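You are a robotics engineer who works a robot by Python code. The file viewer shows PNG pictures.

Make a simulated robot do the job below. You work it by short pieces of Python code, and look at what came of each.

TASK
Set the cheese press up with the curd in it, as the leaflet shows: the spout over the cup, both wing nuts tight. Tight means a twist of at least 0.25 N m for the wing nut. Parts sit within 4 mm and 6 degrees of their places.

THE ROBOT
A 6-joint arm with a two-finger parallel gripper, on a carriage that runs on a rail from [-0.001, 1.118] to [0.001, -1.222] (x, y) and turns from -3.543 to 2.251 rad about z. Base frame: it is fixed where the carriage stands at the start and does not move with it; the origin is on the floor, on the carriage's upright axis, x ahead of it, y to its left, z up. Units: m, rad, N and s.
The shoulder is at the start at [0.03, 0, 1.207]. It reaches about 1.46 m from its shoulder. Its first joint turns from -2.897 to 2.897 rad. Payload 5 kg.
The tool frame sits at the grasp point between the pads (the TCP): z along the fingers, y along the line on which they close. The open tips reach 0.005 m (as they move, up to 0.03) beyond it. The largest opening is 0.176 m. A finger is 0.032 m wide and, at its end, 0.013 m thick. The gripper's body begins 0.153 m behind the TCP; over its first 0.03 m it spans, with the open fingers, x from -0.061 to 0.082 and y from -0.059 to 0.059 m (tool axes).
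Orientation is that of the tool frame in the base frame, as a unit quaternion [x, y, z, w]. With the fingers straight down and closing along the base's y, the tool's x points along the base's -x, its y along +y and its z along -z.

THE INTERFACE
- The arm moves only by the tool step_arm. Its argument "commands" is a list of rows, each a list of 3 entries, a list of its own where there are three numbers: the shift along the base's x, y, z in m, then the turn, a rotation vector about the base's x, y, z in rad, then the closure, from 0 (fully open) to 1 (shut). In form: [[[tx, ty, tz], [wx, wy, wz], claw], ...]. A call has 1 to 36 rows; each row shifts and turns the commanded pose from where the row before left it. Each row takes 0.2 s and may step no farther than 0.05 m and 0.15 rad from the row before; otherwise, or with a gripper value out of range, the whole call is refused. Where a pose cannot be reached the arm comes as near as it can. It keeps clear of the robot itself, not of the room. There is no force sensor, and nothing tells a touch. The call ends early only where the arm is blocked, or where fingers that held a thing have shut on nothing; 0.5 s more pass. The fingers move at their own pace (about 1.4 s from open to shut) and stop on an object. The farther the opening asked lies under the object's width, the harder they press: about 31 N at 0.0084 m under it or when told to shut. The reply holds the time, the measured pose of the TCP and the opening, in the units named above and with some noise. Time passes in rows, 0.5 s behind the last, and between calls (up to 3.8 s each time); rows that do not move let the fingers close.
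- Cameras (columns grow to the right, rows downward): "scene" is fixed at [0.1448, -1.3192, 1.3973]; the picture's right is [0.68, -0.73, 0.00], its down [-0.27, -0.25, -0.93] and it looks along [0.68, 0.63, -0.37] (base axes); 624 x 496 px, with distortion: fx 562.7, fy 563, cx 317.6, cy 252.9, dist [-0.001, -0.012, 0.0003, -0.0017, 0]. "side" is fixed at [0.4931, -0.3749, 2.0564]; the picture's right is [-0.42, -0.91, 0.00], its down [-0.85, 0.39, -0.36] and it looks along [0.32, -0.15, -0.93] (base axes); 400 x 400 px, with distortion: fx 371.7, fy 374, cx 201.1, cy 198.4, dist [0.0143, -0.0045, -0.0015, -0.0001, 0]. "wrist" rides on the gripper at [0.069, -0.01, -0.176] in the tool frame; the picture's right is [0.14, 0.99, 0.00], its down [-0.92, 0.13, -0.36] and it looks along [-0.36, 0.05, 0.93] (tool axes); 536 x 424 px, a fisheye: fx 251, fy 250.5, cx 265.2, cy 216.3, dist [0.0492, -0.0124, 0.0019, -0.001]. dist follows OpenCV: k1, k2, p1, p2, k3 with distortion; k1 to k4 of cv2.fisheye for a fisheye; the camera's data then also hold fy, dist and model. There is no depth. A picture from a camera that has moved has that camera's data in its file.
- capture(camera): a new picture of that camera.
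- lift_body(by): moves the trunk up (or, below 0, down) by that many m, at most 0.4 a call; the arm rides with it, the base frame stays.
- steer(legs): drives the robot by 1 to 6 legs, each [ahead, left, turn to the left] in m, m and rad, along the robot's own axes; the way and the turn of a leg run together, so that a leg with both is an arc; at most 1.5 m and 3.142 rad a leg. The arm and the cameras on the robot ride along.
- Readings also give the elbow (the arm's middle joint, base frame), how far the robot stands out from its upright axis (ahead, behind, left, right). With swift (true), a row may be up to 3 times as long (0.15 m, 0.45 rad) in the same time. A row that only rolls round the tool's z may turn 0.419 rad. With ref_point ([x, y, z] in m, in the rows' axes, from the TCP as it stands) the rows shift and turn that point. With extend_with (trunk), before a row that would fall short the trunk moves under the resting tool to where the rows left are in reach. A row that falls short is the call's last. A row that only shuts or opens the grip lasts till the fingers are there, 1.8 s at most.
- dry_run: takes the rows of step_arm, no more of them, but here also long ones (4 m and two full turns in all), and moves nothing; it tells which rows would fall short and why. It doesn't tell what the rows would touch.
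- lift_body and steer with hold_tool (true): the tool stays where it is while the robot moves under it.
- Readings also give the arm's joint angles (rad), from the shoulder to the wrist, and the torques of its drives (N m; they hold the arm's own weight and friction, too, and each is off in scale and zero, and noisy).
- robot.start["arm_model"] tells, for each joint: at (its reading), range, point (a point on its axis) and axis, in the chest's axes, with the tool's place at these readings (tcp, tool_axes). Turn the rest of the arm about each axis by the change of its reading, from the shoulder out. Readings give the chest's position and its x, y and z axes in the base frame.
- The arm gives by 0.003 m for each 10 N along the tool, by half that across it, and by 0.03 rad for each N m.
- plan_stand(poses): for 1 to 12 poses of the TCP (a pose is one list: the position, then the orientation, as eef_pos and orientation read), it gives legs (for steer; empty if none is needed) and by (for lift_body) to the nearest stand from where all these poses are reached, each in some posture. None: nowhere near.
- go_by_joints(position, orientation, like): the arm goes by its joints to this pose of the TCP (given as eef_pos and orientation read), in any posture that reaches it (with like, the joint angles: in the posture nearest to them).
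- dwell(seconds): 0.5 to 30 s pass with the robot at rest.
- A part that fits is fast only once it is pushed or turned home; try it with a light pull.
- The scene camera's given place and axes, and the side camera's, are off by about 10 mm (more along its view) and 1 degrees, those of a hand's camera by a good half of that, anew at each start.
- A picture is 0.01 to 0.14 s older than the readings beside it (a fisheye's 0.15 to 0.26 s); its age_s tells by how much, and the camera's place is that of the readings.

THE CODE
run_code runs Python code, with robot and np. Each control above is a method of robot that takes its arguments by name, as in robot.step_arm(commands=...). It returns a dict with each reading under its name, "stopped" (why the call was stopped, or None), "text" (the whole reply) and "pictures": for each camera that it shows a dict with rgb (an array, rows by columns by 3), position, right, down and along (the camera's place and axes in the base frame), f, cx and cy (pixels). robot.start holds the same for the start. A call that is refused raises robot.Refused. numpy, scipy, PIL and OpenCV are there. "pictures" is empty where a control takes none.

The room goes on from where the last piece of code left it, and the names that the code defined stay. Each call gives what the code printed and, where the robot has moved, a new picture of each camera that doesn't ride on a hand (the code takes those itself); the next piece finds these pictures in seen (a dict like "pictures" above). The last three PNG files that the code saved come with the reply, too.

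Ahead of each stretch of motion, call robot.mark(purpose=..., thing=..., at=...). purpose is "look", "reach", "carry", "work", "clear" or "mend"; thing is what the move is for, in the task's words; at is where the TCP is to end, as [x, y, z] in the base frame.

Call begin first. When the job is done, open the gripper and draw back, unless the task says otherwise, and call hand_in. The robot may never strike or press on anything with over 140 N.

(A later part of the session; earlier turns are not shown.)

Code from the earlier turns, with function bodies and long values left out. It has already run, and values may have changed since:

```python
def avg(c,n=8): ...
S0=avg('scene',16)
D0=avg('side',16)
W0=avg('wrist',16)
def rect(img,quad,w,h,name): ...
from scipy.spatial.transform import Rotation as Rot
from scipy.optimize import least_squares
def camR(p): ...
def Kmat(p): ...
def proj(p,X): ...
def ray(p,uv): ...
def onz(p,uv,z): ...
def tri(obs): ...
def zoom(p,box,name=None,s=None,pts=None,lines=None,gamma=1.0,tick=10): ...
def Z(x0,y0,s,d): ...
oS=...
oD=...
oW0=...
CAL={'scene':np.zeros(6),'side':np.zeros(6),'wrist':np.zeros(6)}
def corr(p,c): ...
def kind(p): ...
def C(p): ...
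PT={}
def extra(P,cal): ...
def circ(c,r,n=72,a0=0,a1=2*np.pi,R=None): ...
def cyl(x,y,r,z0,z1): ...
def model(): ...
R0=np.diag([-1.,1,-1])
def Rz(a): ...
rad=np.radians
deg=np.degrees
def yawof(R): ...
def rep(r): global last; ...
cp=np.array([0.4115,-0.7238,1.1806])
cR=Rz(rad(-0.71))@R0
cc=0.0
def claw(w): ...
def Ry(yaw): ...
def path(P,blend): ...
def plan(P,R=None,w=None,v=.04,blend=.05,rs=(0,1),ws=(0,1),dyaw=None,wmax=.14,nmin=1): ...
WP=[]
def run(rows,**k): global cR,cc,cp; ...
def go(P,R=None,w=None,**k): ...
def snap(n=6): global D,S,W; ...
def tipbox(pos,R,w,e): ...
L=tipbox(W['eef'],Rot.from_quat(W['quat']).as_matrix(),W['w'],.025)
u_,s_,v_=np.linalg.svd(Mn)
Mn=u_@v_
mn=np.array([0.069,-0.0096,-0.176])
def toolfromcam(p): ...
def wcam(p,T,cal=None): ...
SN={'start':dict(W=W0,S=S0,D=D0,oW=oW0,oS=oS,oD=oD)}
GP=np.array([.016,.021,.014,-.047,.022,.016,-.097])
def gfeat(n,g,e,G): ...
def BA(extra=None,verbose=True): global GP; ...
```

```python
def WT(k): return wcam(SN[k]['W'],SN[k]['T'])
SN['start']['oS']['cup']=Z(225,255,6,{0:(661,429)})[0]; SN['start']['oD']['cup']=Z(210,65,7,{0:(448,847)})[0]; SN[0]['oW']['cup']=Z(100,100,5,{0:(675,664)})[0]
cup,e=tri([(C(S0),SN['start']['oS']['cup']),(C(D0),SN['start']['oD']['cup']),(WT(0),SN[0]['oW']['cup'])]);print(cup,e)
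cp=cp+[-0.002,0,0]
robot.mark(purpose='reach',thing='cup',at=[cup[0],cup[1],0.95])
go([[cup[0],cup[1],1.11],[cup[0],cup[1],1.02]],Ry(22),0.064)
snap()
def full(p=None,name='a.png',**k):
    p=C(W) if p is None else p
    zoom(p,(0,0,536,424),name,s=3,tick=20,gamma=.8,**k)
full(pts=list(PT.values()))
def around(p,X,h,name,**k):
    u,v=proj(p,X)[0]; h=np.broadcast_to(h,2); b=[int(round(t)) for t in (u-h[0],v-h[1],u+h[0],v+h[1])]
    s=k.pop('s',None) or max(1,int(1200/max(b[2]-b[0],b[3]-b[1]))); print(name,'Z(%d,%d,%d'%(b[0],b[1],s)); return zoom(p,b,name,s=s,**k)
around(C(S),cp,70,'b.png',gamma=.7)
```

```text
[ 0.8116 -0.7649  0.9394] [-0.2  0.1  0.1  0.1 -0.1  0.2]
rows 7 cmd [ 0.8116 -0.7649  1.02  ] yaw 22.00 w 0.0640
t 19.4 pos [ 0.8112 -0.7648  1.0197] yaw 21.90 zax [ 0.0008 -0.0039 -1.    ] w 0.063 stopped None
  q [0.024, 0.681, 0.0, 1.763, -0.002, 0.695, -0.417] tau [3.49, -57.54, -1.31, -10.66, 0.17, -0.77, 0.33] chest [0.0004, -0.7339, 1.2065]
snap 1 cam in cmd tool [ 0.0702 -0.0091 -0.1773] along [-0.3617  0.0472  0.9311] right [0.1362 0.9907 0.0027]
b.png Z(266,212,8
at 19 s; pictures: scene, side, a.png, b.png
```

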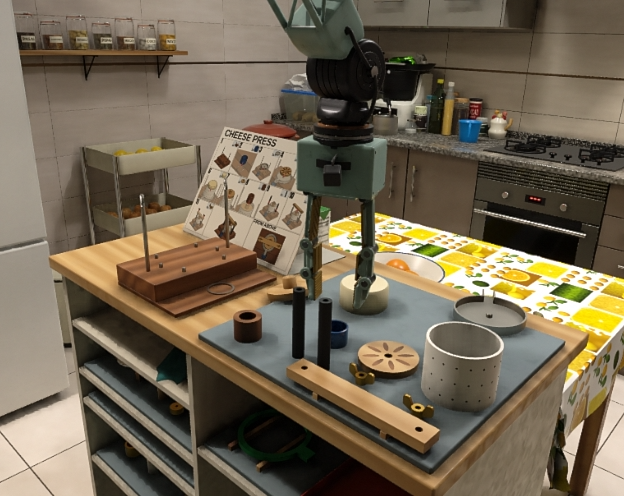

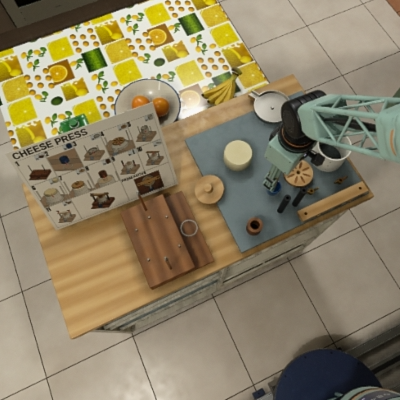

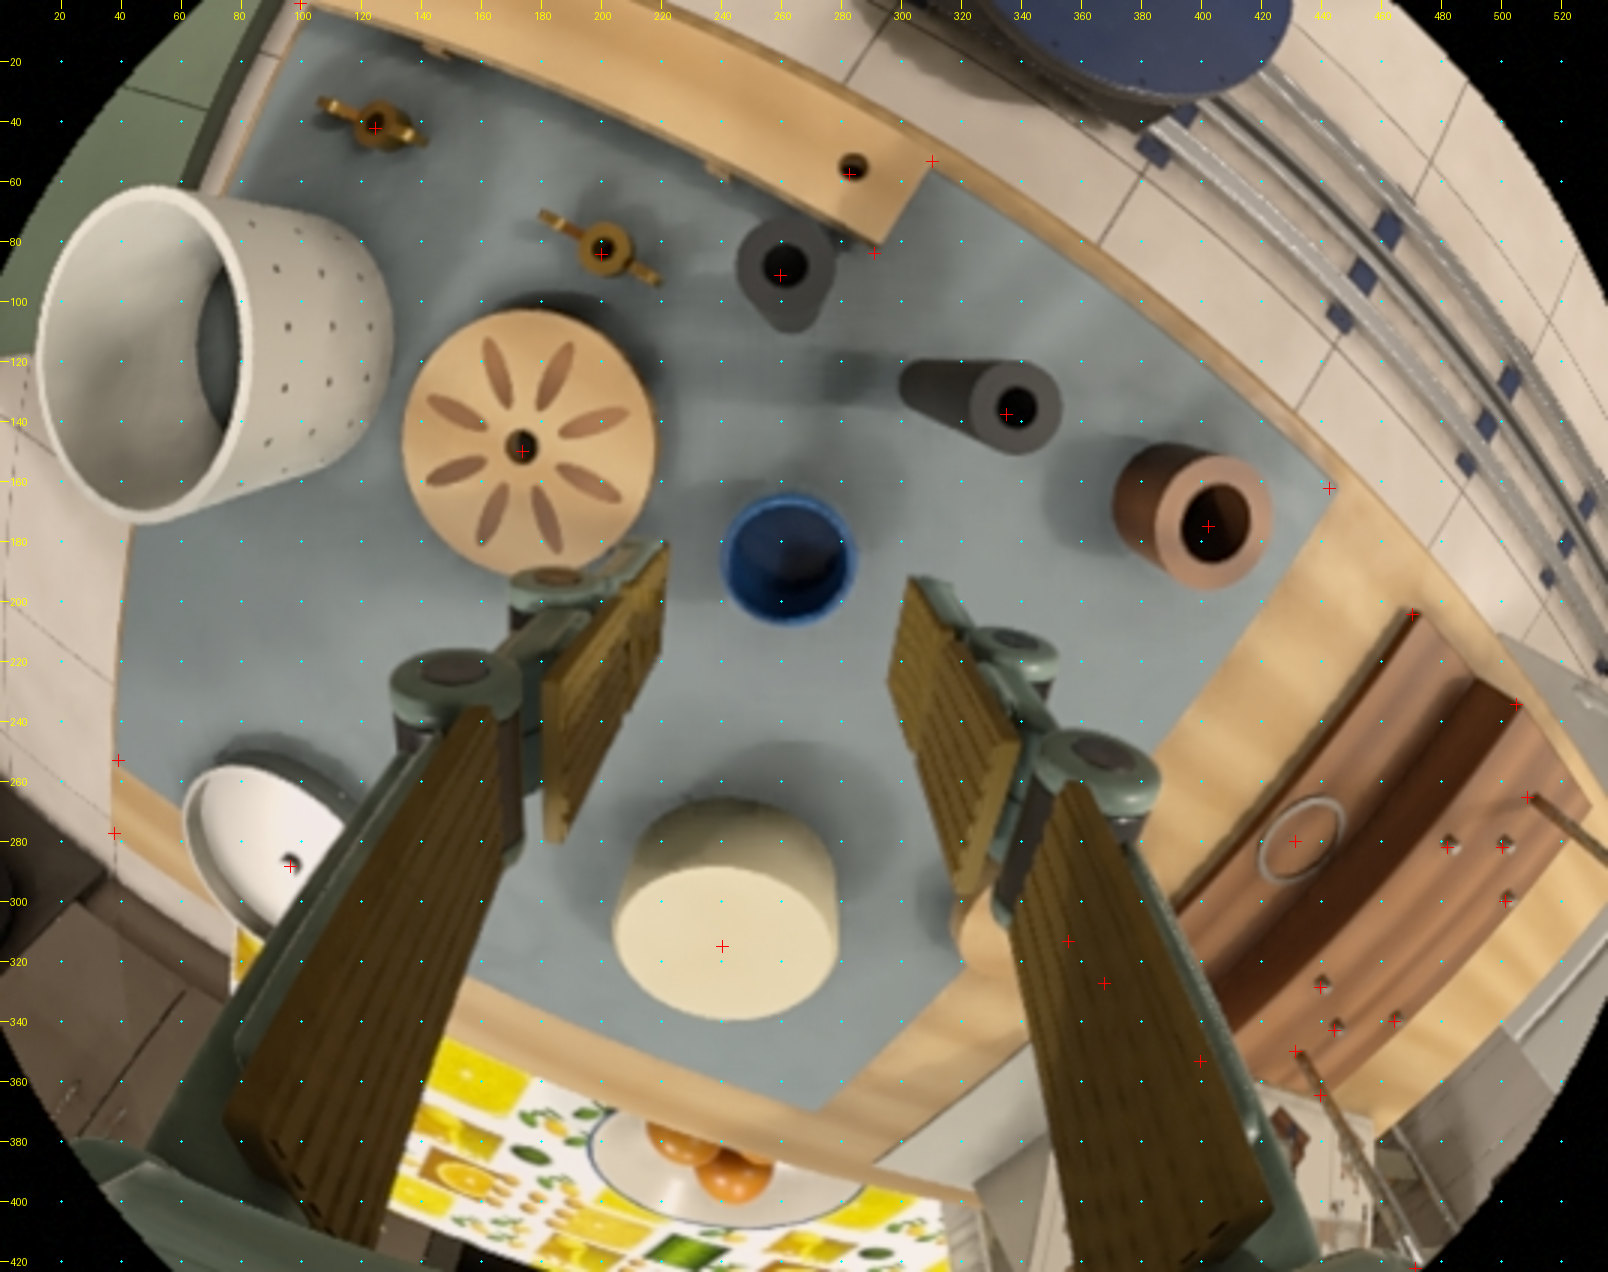

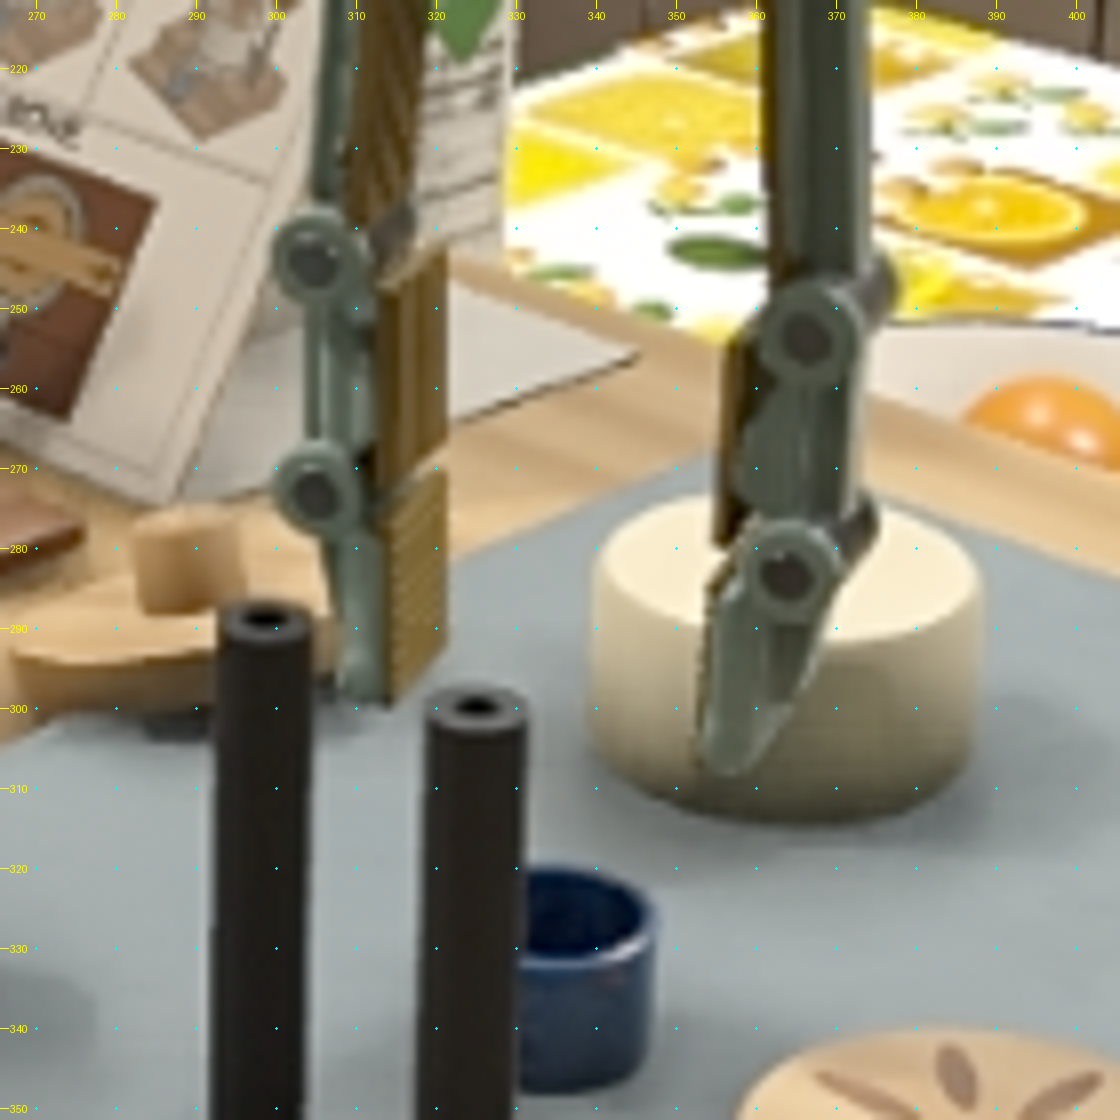

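```python
SN[1]=dict(W=W,S=S,D=D,oD={},
 oW=Z(0,0,3,{'h1':(853,167),'n2':(375,123),'n1':(602,249),'t2':(785,265),'t1':(1016,407),'disc':(521,446),'blk':(1215,523),'cup':(789,561),'mmp':(1339,485),'lmm':(1418,612),'kmm':(1522,703),'ring':(1301,839),'rNb':(1532,797),'pc':(1454,848),'pb':(1508,847),'pa':(1511,902),'pf':(1324,987),'pe':(1338,1030),'pd':(1398,1021),'rFb':(1299,1052),'tpin':(290,865),'curd':(725,943),'bmp':(931,171),'bpp':(881,245),'#t-':(669,543),'#u-':(662,652),'#t+':(907,577),'#u+':(888,683),'#k-':(558,577),'#k+':(1010,639),'#j-':(455,670),'#j+':(1098,754)}),
 oS=Z(266,212,8,{'#k+':(314,496),'#j+':(315,258),'#k-':(783,576),'#j-':(806,336),'#t+':(392,707)}))
# the bar's corners are not sharp in all views: drop them
for sn in SN.values():
    for c in 'WSD':
        for n in ['bmp','bpp','bmm','bpm']: sn['o'+c].pop(n,None)
BA(extra)
```

```text
start T [ 0.4113 -0.7241  1.1804] -cam [ 1.5  0.6  0.3  0.  -0.7  0.8] -eef [-0.6  0.  -0.2] -cmd [0. 0. 0.] w 0.1759 g 0.1780 e 0.0048
    W rms 0.35 {'#u-': [0.3, 1.3], '#u+': [-0.9, 0.4]}
    S rms 0.33 {'#t+': [1.4, -0.2], '#j-': [-0.2, 0.9], '#k+': [-1.3, -0.0]}
    D rms 0.20 {}
0 T [ 0.6962 -0.7596  1.1407] -cam [-0.9 -1.2 -0.3  0.6  2.7  0.1] -eef [-1.1  1.   0.6] -cmd [-3.8  0.4  0.7] w 0.0996 g 0.1012 e 0.0261
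    W rms 0.37 {'#t-': [-0.4, -0.9], '#u-': [0.0, -1.3], '#u+': [0.2, -1.3], '#j-': [0.1, 1.1]}
    S rms 0.48 {'#t+': [-1.1, -0.1]}
1 T [ 0.8117 -0.7653  1.0204] -cam [ 0.6 -0.1 -1.1 -1.  -1.5  0.3] -eef [ 0.5 -0.5  0.7] -cmd [ 0.1 -0.4  0.4] w 0.0630 g 0.0640 e 0.0303
    W rms 0.22 {'#u+': [-0.8, -0.3]}
    S rms 0.24 {}
scene [ 0.0036 -0.0049  0.0263  0.0104  0.0133 -0.0246] [0.0014 0.0017 0.0021 0.0018 0.0016 0.0013]
side [-0.0025 -0.0006  0.0016 -0.0155 -0.0085  0.0026] [0.0033 0.0028 0.0032 0.0024 0.0029 0.0017]
wrist [ 0.0045 -0.0016  0.0117 -0.0088 -0.0008 -0.0046] [0.0003 0.0005 0.0012 0.0019 0.0015 0.0011]
[ 0.0159  0.0169  0.0175 -0.0443  0.0167  0.019  -0.0946]
Tpm [ 1.188  -1.0608  0.8971] [2.3 1.4 2. ]
blk [ 0.7193 -0.6477  0.95  ] [0.7 0.7 1.5]
cup [ 0.8097 -0.7653  0.9412] [0.8 0.6 1.5]
curd [ 0.9577 -0.7104  0.9575] [1.3 0.8 1.7]
disc [ 0.8235 -0.8677  0.9238] [0.9 0.8 1.5]
h1 [ 0.6878 -0.8124  0.9369] [0.7 0.6 1.4]
h2 [ 0.6877 -1.0124  0.9372] [0.8 0.9 1.5]
kmm [ 0.6795 -0.4275  0.9476] [0.8 1.2 1.6]
knob [ 0.8947 -0.5697  0.9448] [1.3 1.1 1.7]
kpm [ 0.9342 -0.4273  0.9477] [1.4 1.4 1.7]
kpp [ 0.9344 -0.2849  0.9475] [1.5 1.7 1.7]
lmm [ 0.6798 -0.4911  0.9075] [0.8 1.  1.6]
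lpm [ 0.9336 -0.4917  0.9075] [1.3 1.2 1.7]
mmp [ 0.6656 -0.58    0.9097] [0.7 0.9 1.6]
mpm [ 1.1027 -1.046   0.9095] [2.  1.3 1.7]
n1 [ 0.7488 -0.8728  0.9243] [0.7 0.7 1.5]
n2 [ 0.7408 -0.9776  0.9244] [0.8 0.9 1.5]
pa [ 0.7581 -0.3094  0.9553] [1.  1.5 1.6]
pb [ 0.7369 -0.3596  0.9551] [0.9 1.4 1.6]
pc [ 0.7572 -0.4098  0.9556] [0.9 1.2 1.6]
pd [ 0.8581 -0.3097  0.9552] [1.2 1.5 1.6]
pe [ 0.8787 -0.3605  0.9553] [1.2 1.4 1.6]
pf [ 0.8573 -0.4103  0.9553] [1.1 1.3 1.6]
rFb [ 0.9064 -0.3611  0.9482] [1.2 1.4 1.7]
rFt [ 0.9062 -0.3612  1.1039] [1.3 1.4 1.6]
rNb [ 0.7071 -0.3598  0.948 ] [0.9 1.3 1.6]
rNt [ 0.7072 -0.3599  1.1045] [0.9 1.3 1.5]
ring [ 0.8064 -0.4627  0.9127] [1.  1.2 1.7]
t1 [ 0.7354 -0.7522  1.0292] [0.6 0.5 1.4]
t2 [ 0.7354 -0.8071  1.0291] [0.6 0.6 1.4]
tpin [ 1.0816 -0.9112  0.9211] [1.6 1.  1.7]
at 19 s; pictures: none, as the robot has not moved
```

```python
def ext(w): return .030-.094*(1-np.sqrt(1-((w-.048)/.188)**2))
def grip(w): return [[[0,0,0],[0,0,0],claw(w)]]
robot.mark(purpose='reach',thing='cup',at=[0.8097,-0.7652,0.951])
run(plan([0.8097,-0.7652,0.951],v=.025)+grip(0.036))
snap(); around(C(W),cp,90,'a.png',gamma=.7)
assert 0.038<last['grip_width']<0.047
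robot.mark(purpose='carry',thing='cup',at=[0.8064,-0.4627,0.949])
go([[0.8097,-0.765,1.01],[0.8064,-0.4627,1.01],[0.8064,-0.4627,0.975]],Ry(90),rs=(.15,.9))
snap(); full(name='b.png',pts=list(PT.values())); around(C(S),cp,70,'c.png',gamma=.7)
```

```text
rows 6 cmd [ 0.8097 -0.7652  0.951 ] yaw 22.00 w 0.0360
t 21.8 pos [ 0.8117 -0.767   0.9492] yaw 21.90 zax [ 0.0004 -0.002  -1.    ] w 0.0442 stopped None
  q [0.028, 0.761, 0.0, 1.785, -0.002, 0.593, -0.421] tau [4.49, -60.73, -2.98, -8.71, -0.11, -0.77, 0.35] chest [0.0005, -0.7338, 1.2064]
snap 2 cam in cmd tool [ 0.0678 -0.012  -0.1746] along [-0.3602  0.0474  0.9316] right [0.1359 0.9908 0.0021]
a.png Z(173,127,6
rows 13 cmd [ 0.8064 -0.4627  0.975 ] yaw 90.00 w 0.0360
t 24.9 pos [ 0.8069 -0.4625  0.973 ] yaw 90.00 zax [-0.0014 -0.0014 -1.    ] w 0.0442 stopped None
  q [-0.351, 0.777, 0.0, 1.672, 0.0, 0.693, -1.234] tau [2.29, -62.21, -3.54, -12.48, 0.22, -0.49, 0.42] chest [0.0003, -0.7339, 1.2065]
snap 3 cam in cmd tool [ 0.0682 -0.01   -0.1758] along [-0.359   0.0483  0.932 ] right [0.1384 0.9904 0.0019]
c.png Z(149,189,8
at 25 s; pictures: scene, side, a.png, b.png, c.png
```

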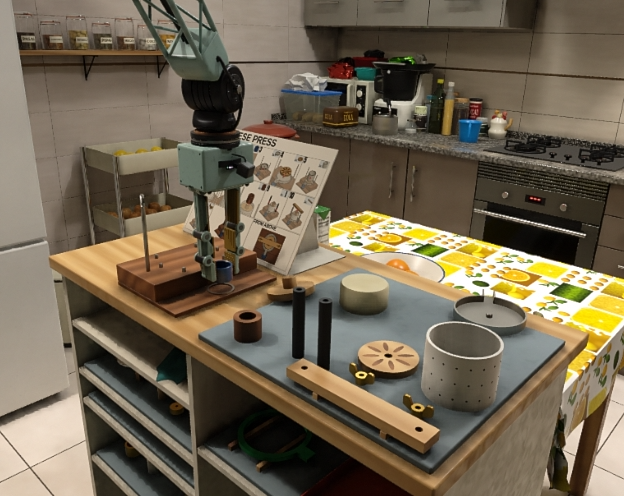

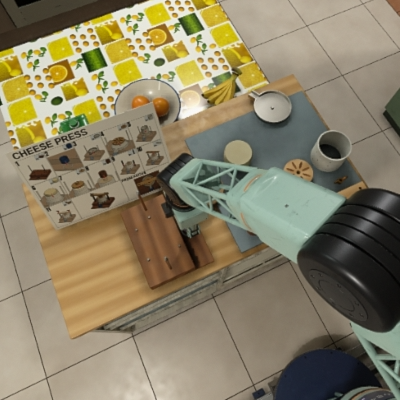

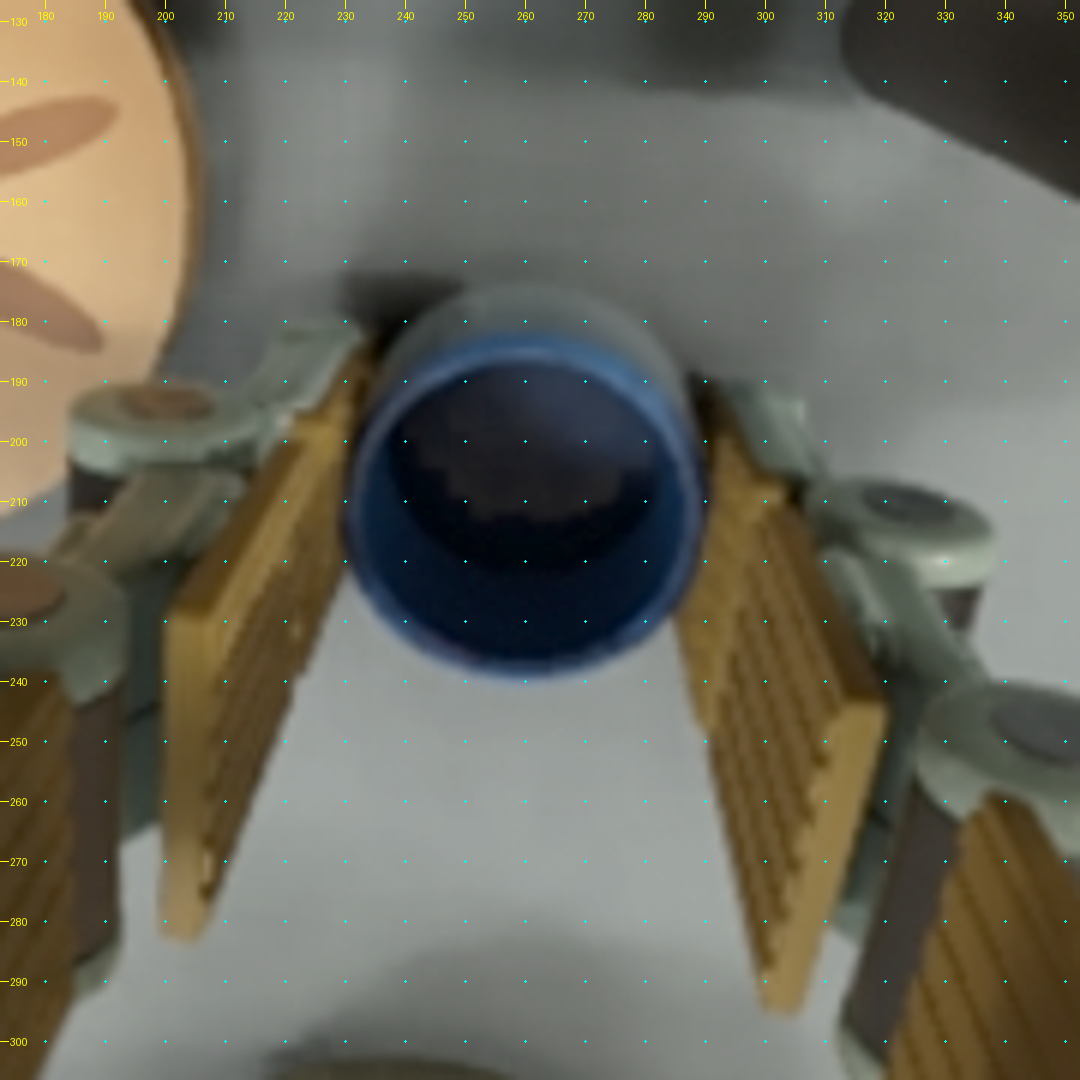

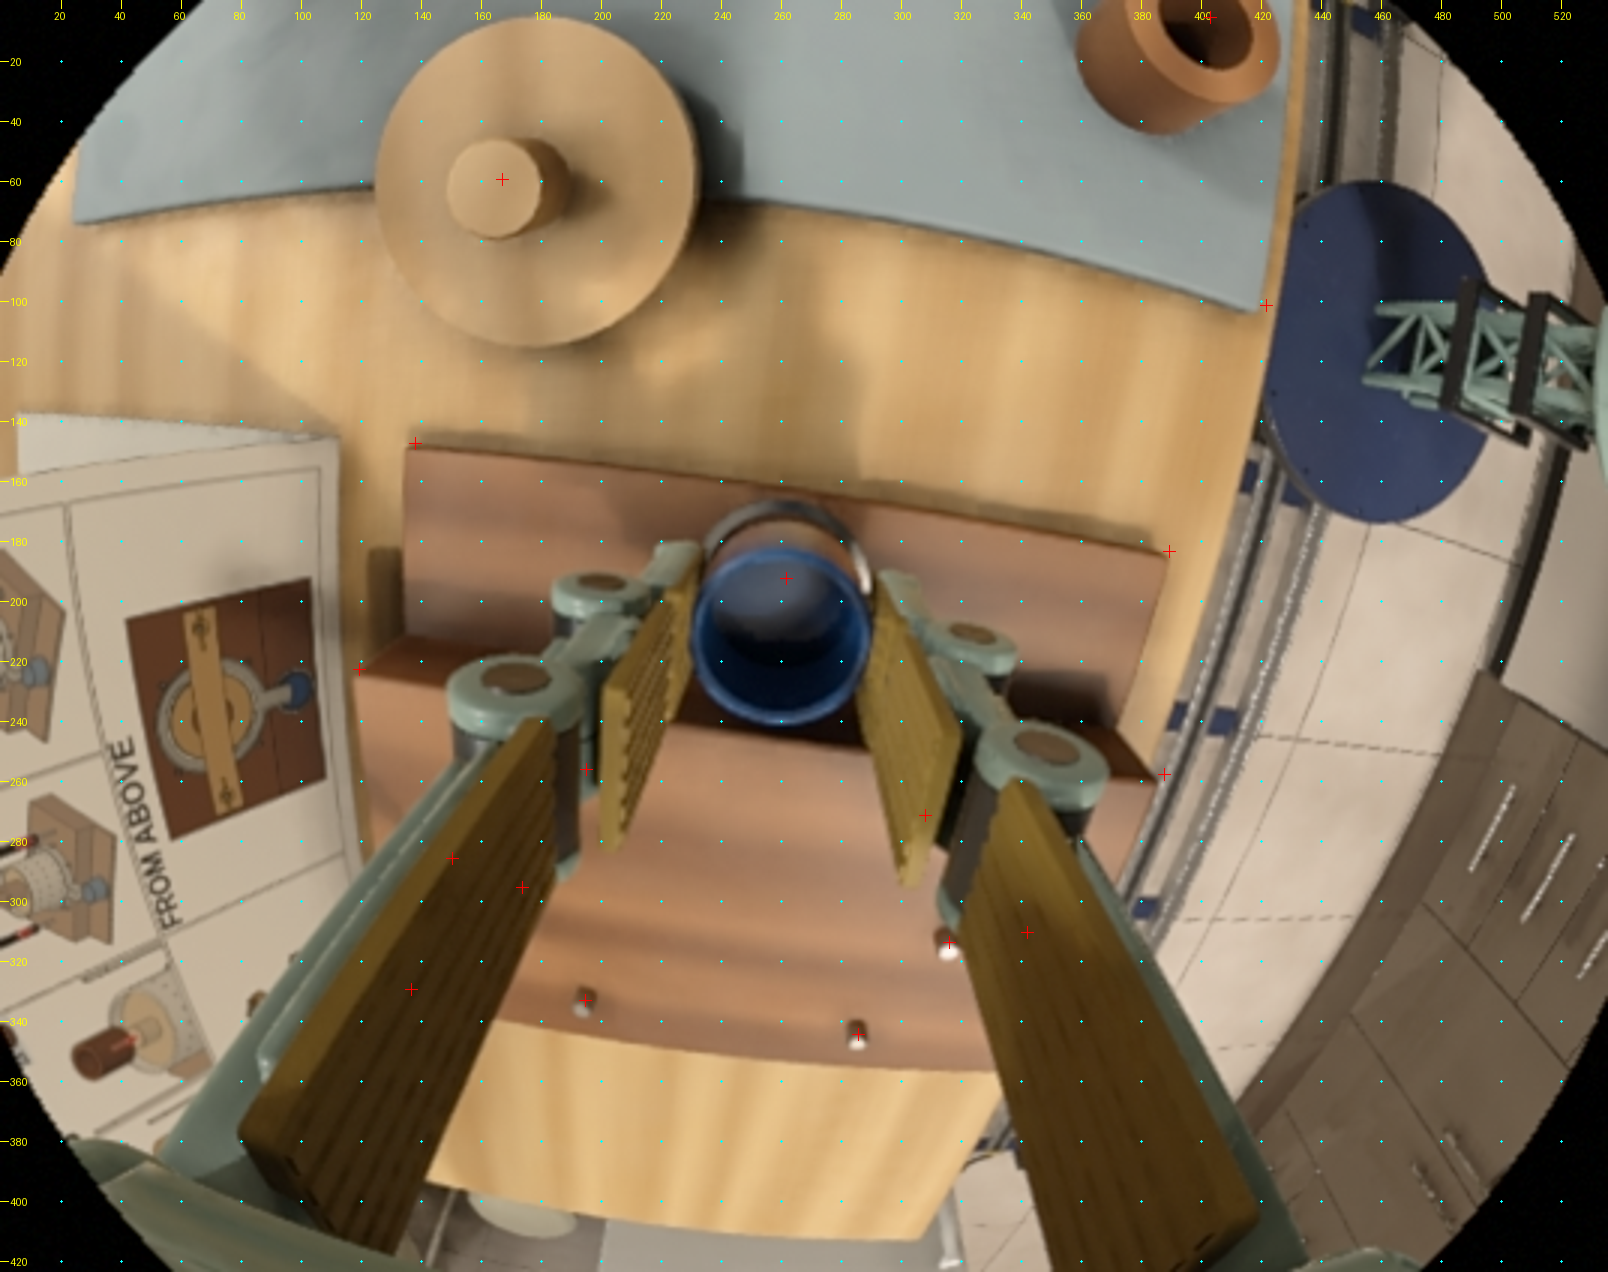

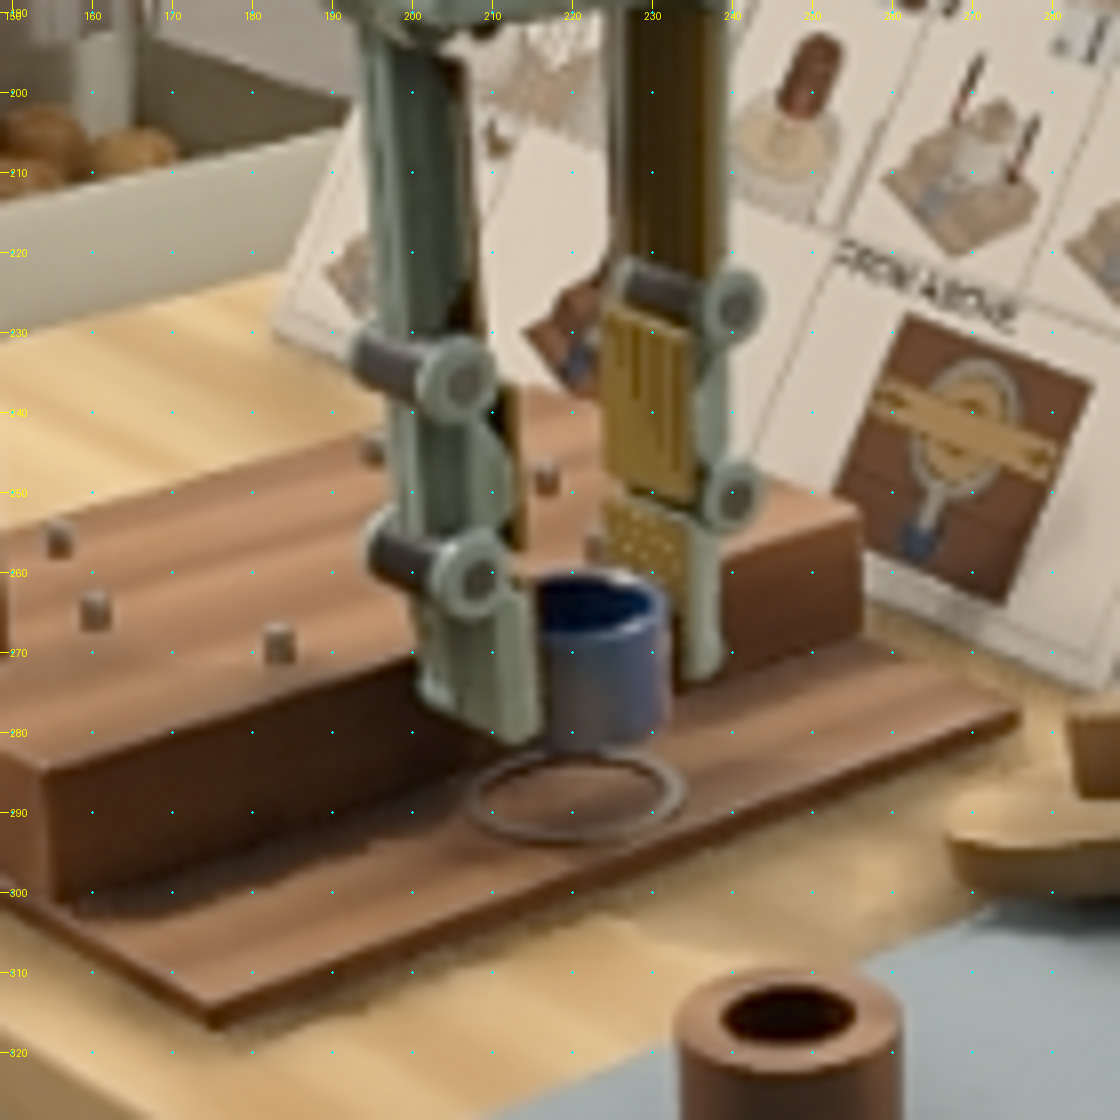

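```python
SN[3]=dict(W=W,S=S,D=D,oD={},
 oW=Z(0,0,3,{'knob':(493,189),'mmp':(1257,312),'lmm':(1167,556),'lpm':(406,448),'kmm':(1159,780),'kpm':(355,673),'pb':(948,951),'pa':(857,1042),'pd':(582,1009),'#k-':(601,582),'#k+':(970,634),'#j-':(516,678),'#j+':(1046,747),'#t-':(701,545),'#t+':(872,569)}),
 oS=Z(149,189,8,{'#k+':(477,578),'#j+':(463,383),'#k-':(738,497),'#j-':(738,307)}))
BA(extra)
T=SN[3]['T']; w=WT(3)
c_=onz(w,Z(0,0,3,{0:(781,638)})[0],T[0][2]-.009); print('cup rim centre',c_,c_-T[0])
L=[circ(c_,.0225),circ(c_-[0,0,.03],.0225),circ(PT['ring'],.024),circ(PT['ring'],.029)]
around(w,cp,70,'a.png',lines=L,gamma=.7); around(C(S),PT['ring'],40,'b.png',lines=L,gamma=.7)
```

```text
start T [ 0.411  -0.7241  1.1805] -cam [ 1.2  0.5  0.4  0.1 -0.8  0.7] -eef [-0.9 -0.  -0.1] -cmd [0. 0. 0.] w 0.1759 g 0.1780 e 0.0048
    W rms 0.38 {'kpm': [-1.0, -0.3], '#t-': [-1.0, -0.0], '#u-': [0.0, 1.3], '#u+': [-1.0, 0.3], '#k+': [-0.9, -0.4]}
    S rms 0.32 {'#t+': [1.4, -0.1], '#u+': [0.9, -0.3], '#k+': [-1.1, 0.2]}
    D rms 0.19 {}
0 T [ 0.6964 -0.7596  1.1407] -cam [-0.7 -1.1 -0.3  0.8  1.8  0.1] -eef [-0.9  1.   0.6] -cmd [-3.6  0.4  0.7] w 0.0996 g 0.1012 e 0.0261
    W rms 0.41 {'#t-': [-0.6, -1.1], '#u-': [-0.2, -1.3], '#u+': [0.1, -1.4], '#j-': [0.2, 1.2]}
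    S rms 0.46 {'#t+': [-1.1, -0.1]}
1 T [ 0.8121 -0.7649  1.0202] -cam [ 1.   0.3 -1.3 -0.6 -2.8  0.3] -eef [ 0.9 -0.1  0.5] -cmd [0.6 0.  0.2] w 0.0630 g 0.0641 e 0.0303
    W rms 0.27 {'mmp': [-0.8, 0.2], '#u+': [-0.9, -0.4]}
    S rms 0.26 {}
3 T [ 0.8066 -0.4625  0.9739] -cam [-0.5 -0.7 -1.  -2.7  2.8 -0.8] -eef [-0.3  0.   0.9] -cmd [ 0.2  0.2 -1.1] w 0.0442 g 0.0452 e 0.0307
    W rms 0.38 {'#t-': [1.4, 0.6]}
    S rms 0.30 {}
scene [ 0.0042 -0.0036  0.0252  0.0118  0.0127 -0.023 ] [0.0013 0.0016 0.0019 0.0015 0.0013 0.0011]
side [-0.0022 -0.0008  0.0005 -0.0157 -0.0097  0.003 ] [0.0032 0.0027 0.0026 0.0023 0.0027 0.0015]
wrist [ 0.004  -0.0016  0.0118 -0.0091  0.0018 -0.0041] [0.0003 0.0005 0.0012 0.0016 0.0013 0.001 ]
[ 0.0159  0.0168  0.0175 -0.0443  0.0166  0.0189 -0.0946]
Tpm [ 1.1894 -1.0606  0.8956] [2.  1.3 1.8]
blk [ 0.7198 -0.6469  0.9496] [0.5 0.6 1.4]
cup [ 0.8103 -0.7646  0.9405] [0.7 0.6 1.4]
curd [ 0.9586 -0.7095  0.9569] [1.1 0.7 1.6]
disc [ 0.8242 -0.8671  0.9227] [0.7 0.7 1.4]
h1 [ 0.6882 -0.8118  0.936 ] [0.6 0.6 1.3]
h2 [ 0.6882 -1.0121  0.9359] [0.8 0.9 1.4]
kmm [ 0.68   -0.4262  0.9475] [0.6 0.7 1.4]
knob [ 0.896  -0.5679  0.944 ] [0.7 0.6 1.5]
kpm [ 0.9341 -0.4275  0.9479] [0.9 0.9 1.5]
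kpp [ 0.9351 -0.2835  0.9479] [1.2 1.3 1.5]
lmm [ 0.68   -0.4902  0.9078] [0.6 0.6 1.4]
lpm [ 0.935  -0.4908  0.9077] [0.9 0.7 1.5]
mmp [ 0.6663 -0.5782  0.9079] [0.6 0.6 1.4]
mpm [ 1.1043 -1.0457  0.9079] [1.7 1.2 1.5]
n1 [ 0.7495 -0.8722  0.9233] [0.6 0.7 1.4]
n2 [ 0.7414 -0.9772  0.9231] [0.7 0.8 1.4]
pa [ 0.7582 -0.3082  0.9561] [0.7 1.  1.4]
pb [ 0.7369 -0.3584  0.956 ] [0.6 0.9 1.4]
pc [ 0.7575 -0.4087  0.9561] [0.7 0.9 1.4]
pd [ 0.8586 -0.3083  0.9559] [0.8 1.1 1.5]
pe [ 0.8792 -0.3593  0.9559] [0.9 1.1 1.5]
pf [ 0.8577 -0.4093  0.9558] [0.8 1.  1.4]
rFb [ 0.907  -0.3599  0.9486] [0.9 1.  1.5]
rFt [ 0.9068 -0.36    1.1045] [1.  1.  1.5]
rNb [ 0.7074 -0.3585  0.9483] [0.6 0.9 1.4]
rNt [ 0.7075 -0.3587  1.105 ] [0.7 0.9 1.4]
ring [ 0.8069 -0.4615  0.9128] [0.7 0.9 1.5]
t1 [ 0.7359 -0.7518  1.0287] [0.5 0.5 1.3]
t2 [ 0.7359 -0.8067  1.0285] [0.5 0.5 1.3]
tpin [ 1.0829 -0.9106  0.9199] [1.4 0.9 1.6]
cup rim centre [ 0.8064 -0.4636  0.9649] [-0.0003 -0.0012 -0.009 ]
a.png Z(189,148,8
b.png Z(180,248,15
at 25 s; pictures: a.png, b.png
```

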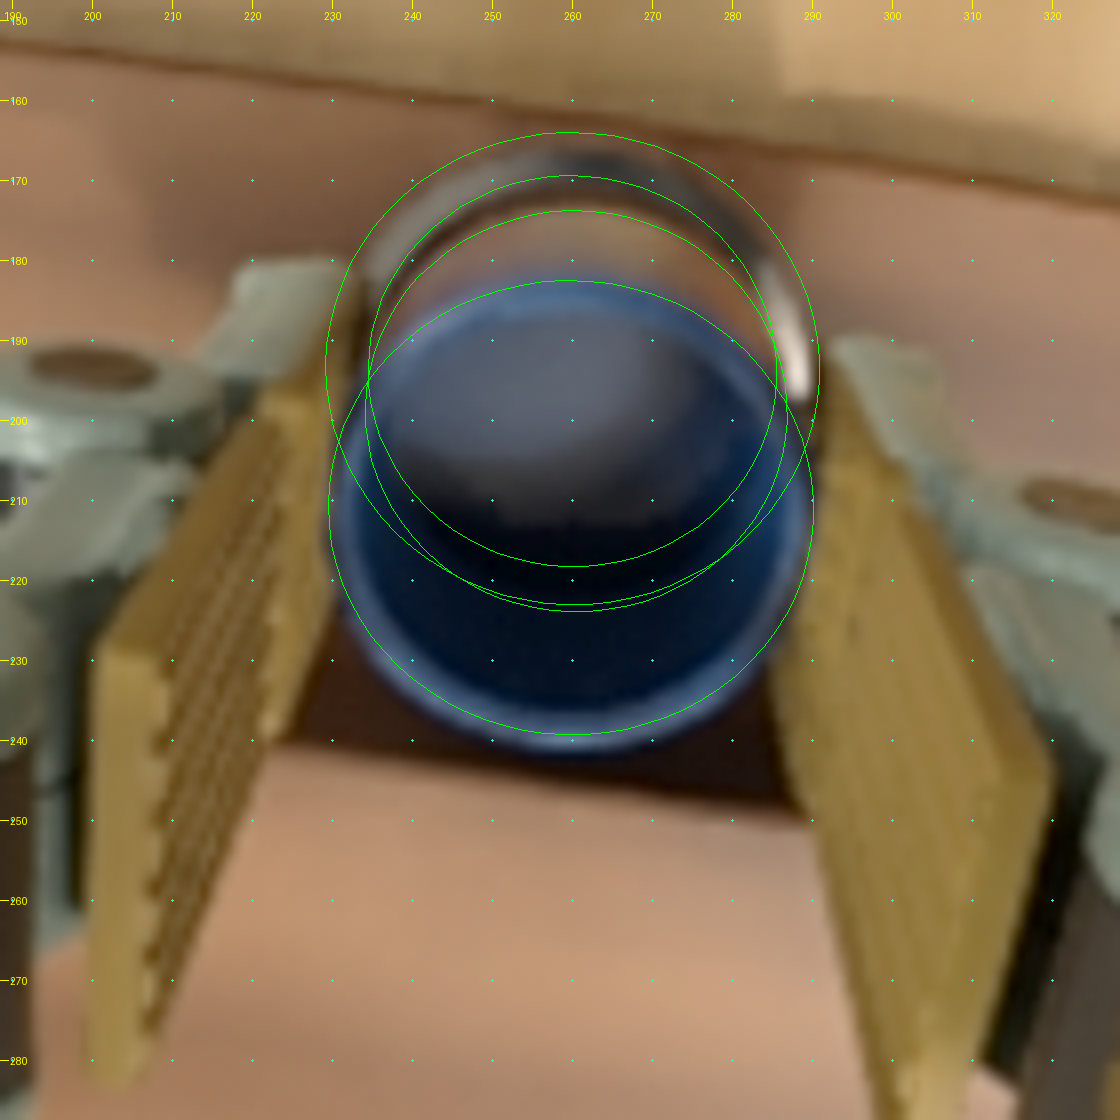

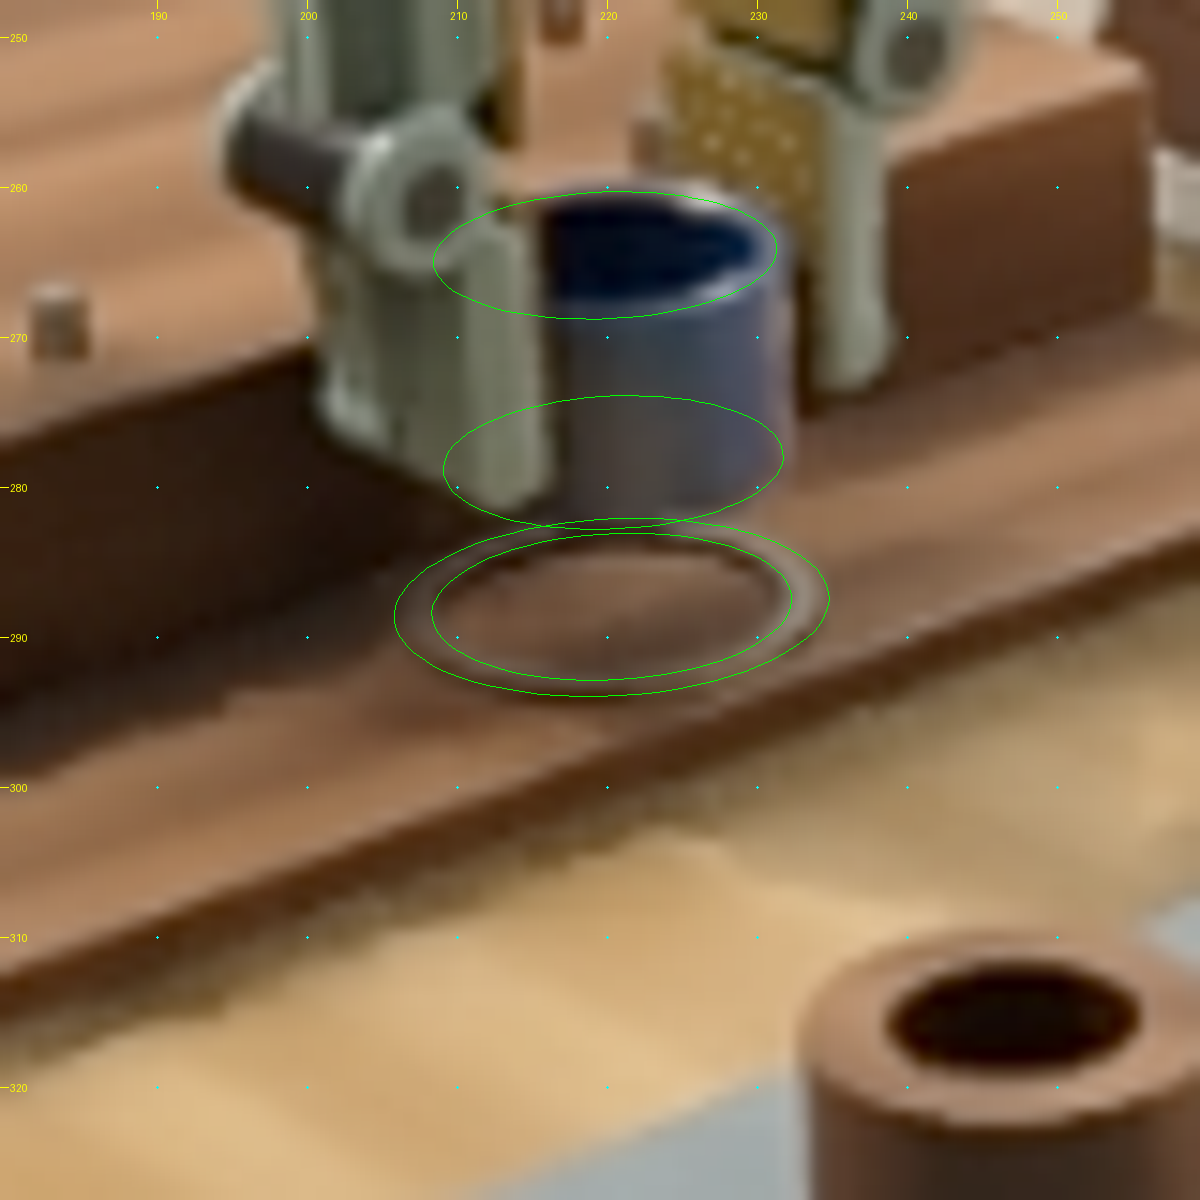

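```python
a=onz(C(S0),np.array(list(Z(400,275,8,{0:(667,116),1:(755,128),2:(668,172),3:(751,180)}).values())),.925); print(a, a[:2].mean(0)-PT['tpin'], deg(np.arctan2(*(a[:2].mean(0)-PT['tpin'])[1::-1])))
robot.mark(purpose='carry',thing='cup',at=[0.8067,-0.460,0.950])
go([[0.8067,-0.460,0.964],[0.8067,-0.460,0.950]],v=.01)
snap(); around(C(W),cp,70,'a.png',gamma=.7); around(C(S),PT['ring'],40,'b.png',gamma=.7)
```

```text
[[ 1.1672 -0.8549  0.925 ]
 [ 1.1768 -0.8742  0.925 ]
 [ 1.1363 -0.8711  0.925 ]
 [ 1.147  -0.8879  0.925 ]] [0.0891 0.0461 0.0051] 27.37314442885411
rows 4 cmd [ 0.8067 -0.46    0.95  ] yaw 90.00 w 0.0360
t 25.9 pos [ 0.8063 -0.4601  0.9487] yaw 90.00 zax [ 0.0014 -0.0042 -1.    ] w 0.0442 stopped None
  q [-0.353, 0.803, 0.0, 1.677, -0.003, 0.66, -1.227] tau [2.73, -63.97, -4.86, -11.59, -0.02, -0.9, 0.41] chest [0.0004, -0.7339, 1.2065]
snap 4 cam in cmd tool [ 0.0697 -0.0089 -0.1758] along [-0.3581  0.0476  0.9324] right [0.1373 0.9905 0.0021]
a.png Z(188,149,8
b.png Z(180,248,15
at 26 s; pictures: scene, side, a.png, b.png
```

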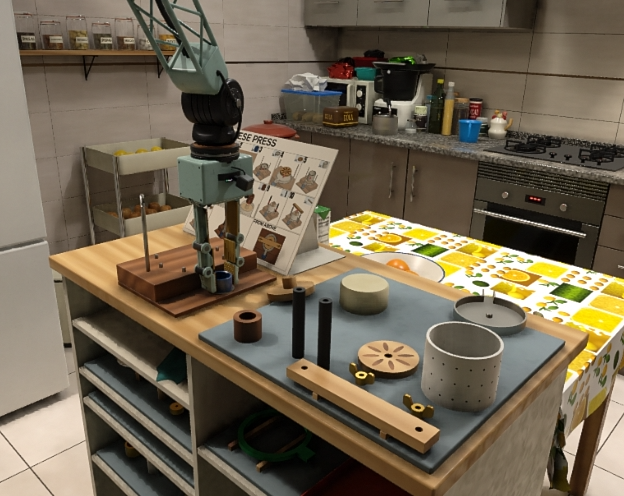

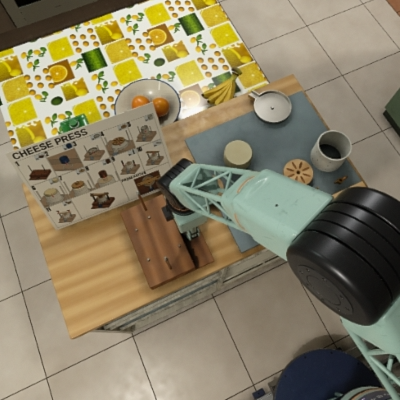

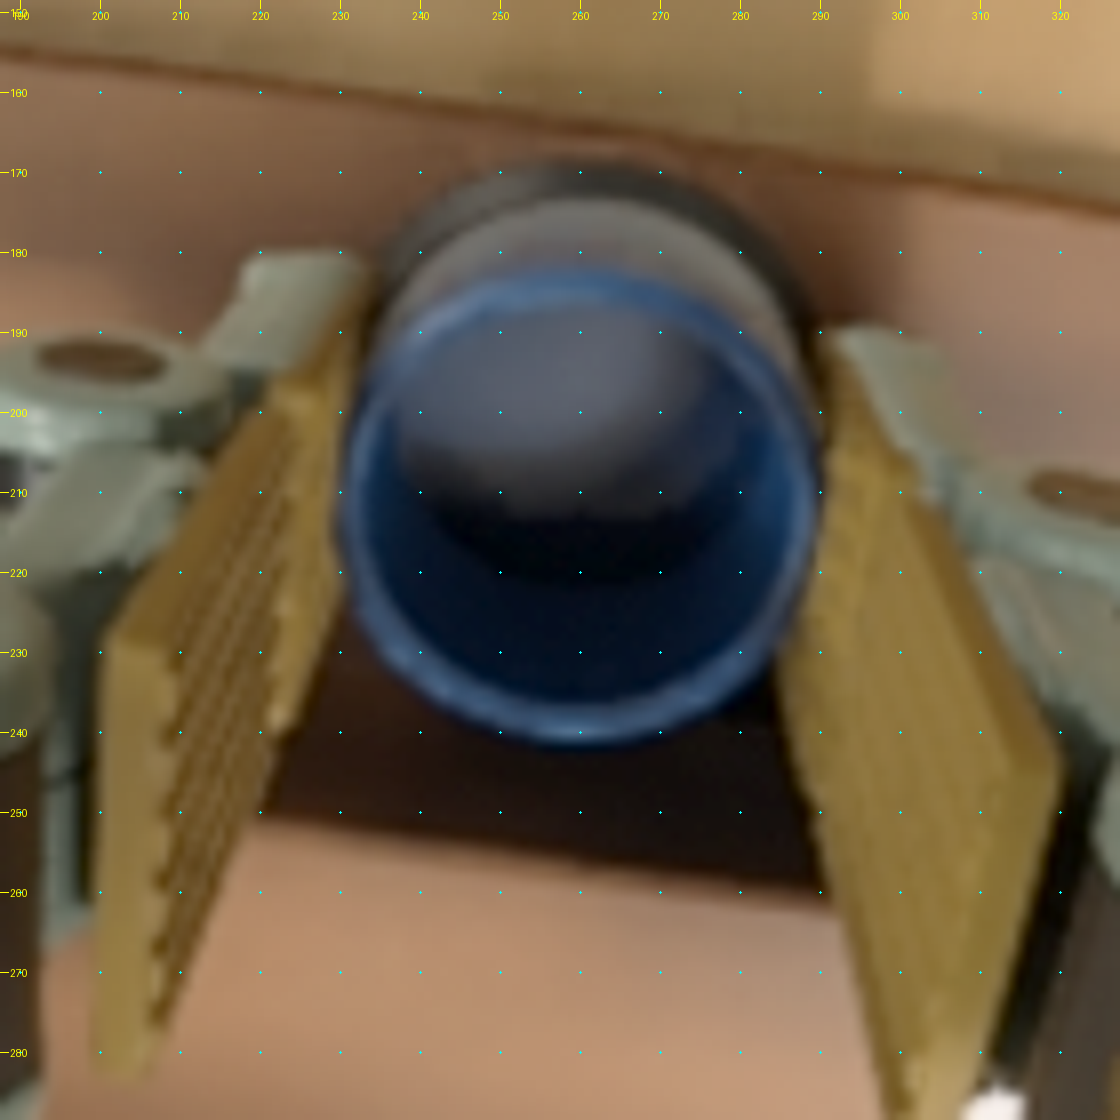

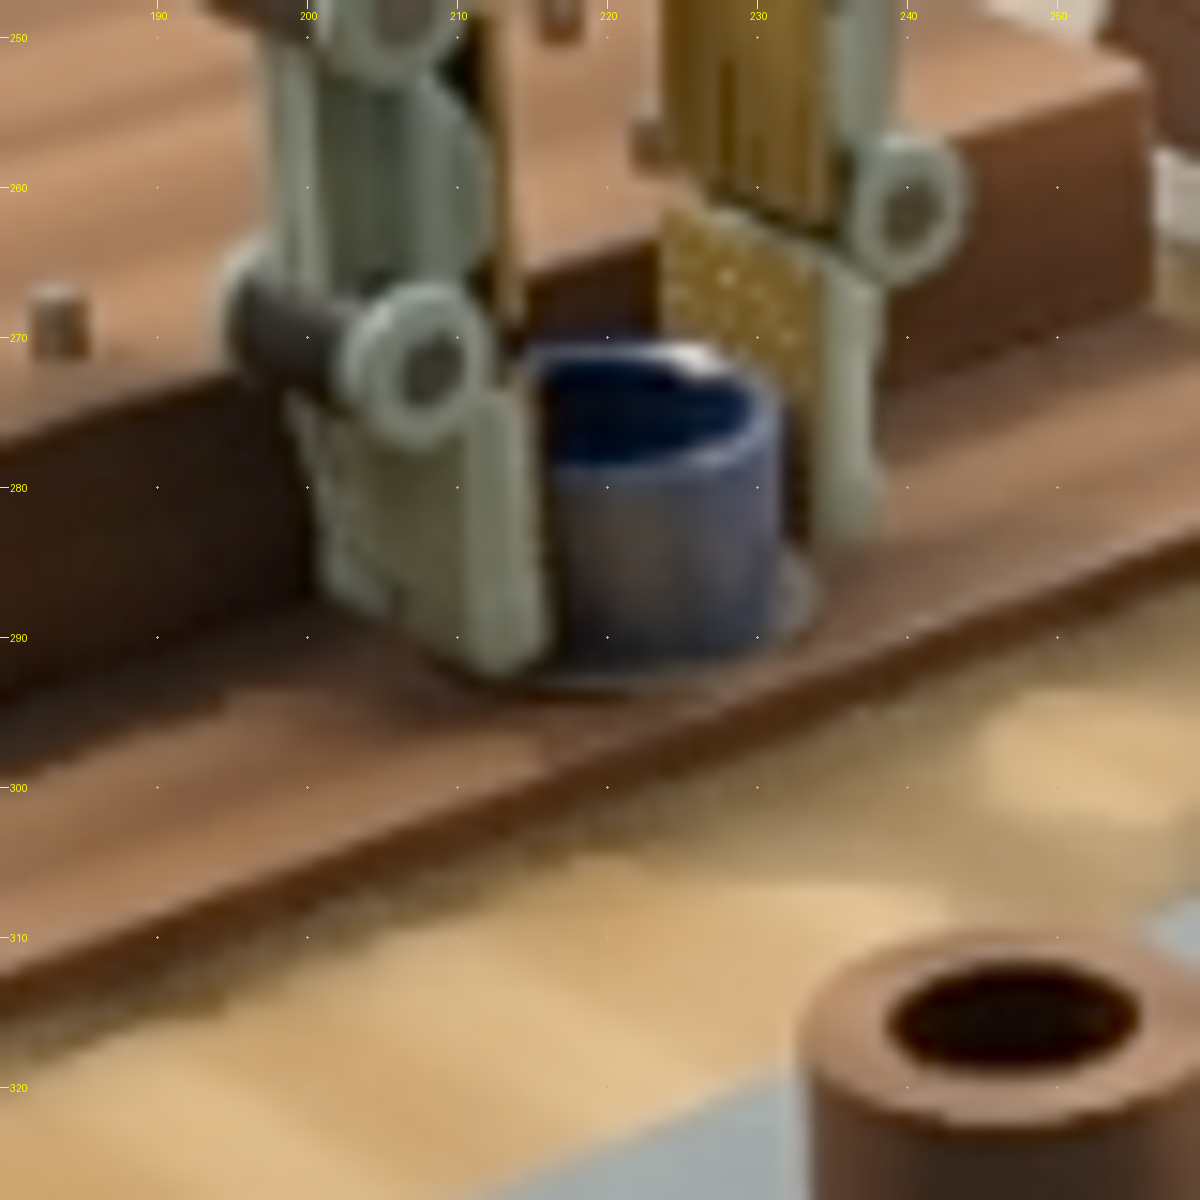

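```python
robot.mark(purpose='clear',thing='cup',at=[0.8067,-0.46,0.95])
run(grip(0.064))
robot.mark(purpose='reach',thing='drip tray',at=[1.083,-0.9106,0.933])
go([[0.8067,-0.462,1.045],[1.083,-0.9106,1.03],[1.083,-0.9106,0.975]],Ry(50),0.152,rs=(.15,.85),ws=(.2,.7))
snap(); full(pts=list(PT.values())); around(C(S),cp,70,'b.png',gamma=.7)
around(C(S),PT['ring'],40,'c.png',gamma=.7,lines=cyl(.8069,-.461,.0228,.91,.9405))
```

```text
rows 1 cmd [ 0.8067 -0.46    0.95  ] yaw 90.00 w 0.0640
t 26.6 pos [ 0.8061 -0.46    0.9483] yaw 90.00 zax [ 0.0014 -0.0042 -1.    ] w 0.0643 stopped None
  q [-0.353, 0.805, 0.0, 1.679, -0.003, 0.658, -1.227] tau [5.01, -65.33, -1.88, -9.44, 0.14, -0.65, 0.16] chest [0.0005, -0.7338, 1.2064]
rows 18 cmd [ 1.083  -0.9106  0.975 ] yaw 50.00 w 0.1520
t 30.7 pos [ 1.0825 -0.9113  0.973 ] yaw 50.05 zax [ 0.  0. -1.] w 0.1514 stopped None
  q [0.154, 1.15, 0.0, 0.785, 0.0, 1.208, -1.04] tau [2.08, -82.31, -1.86, -17.76, 0.2, -0.67, 0.34] chest [0.0003, -0.7338, 1.2065]
snap 5 cam in cmd tool [ 0.0697 -0.0098 -0.1747] along [-0.3582  0.0507  0.9323] right [ 0.1377  0.9905 -0.001 ]
b.png Z(423,217,8
c.png Z(180,248,15
at 31 s; pictures: scene, side, a.png, b.png, c.png
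```

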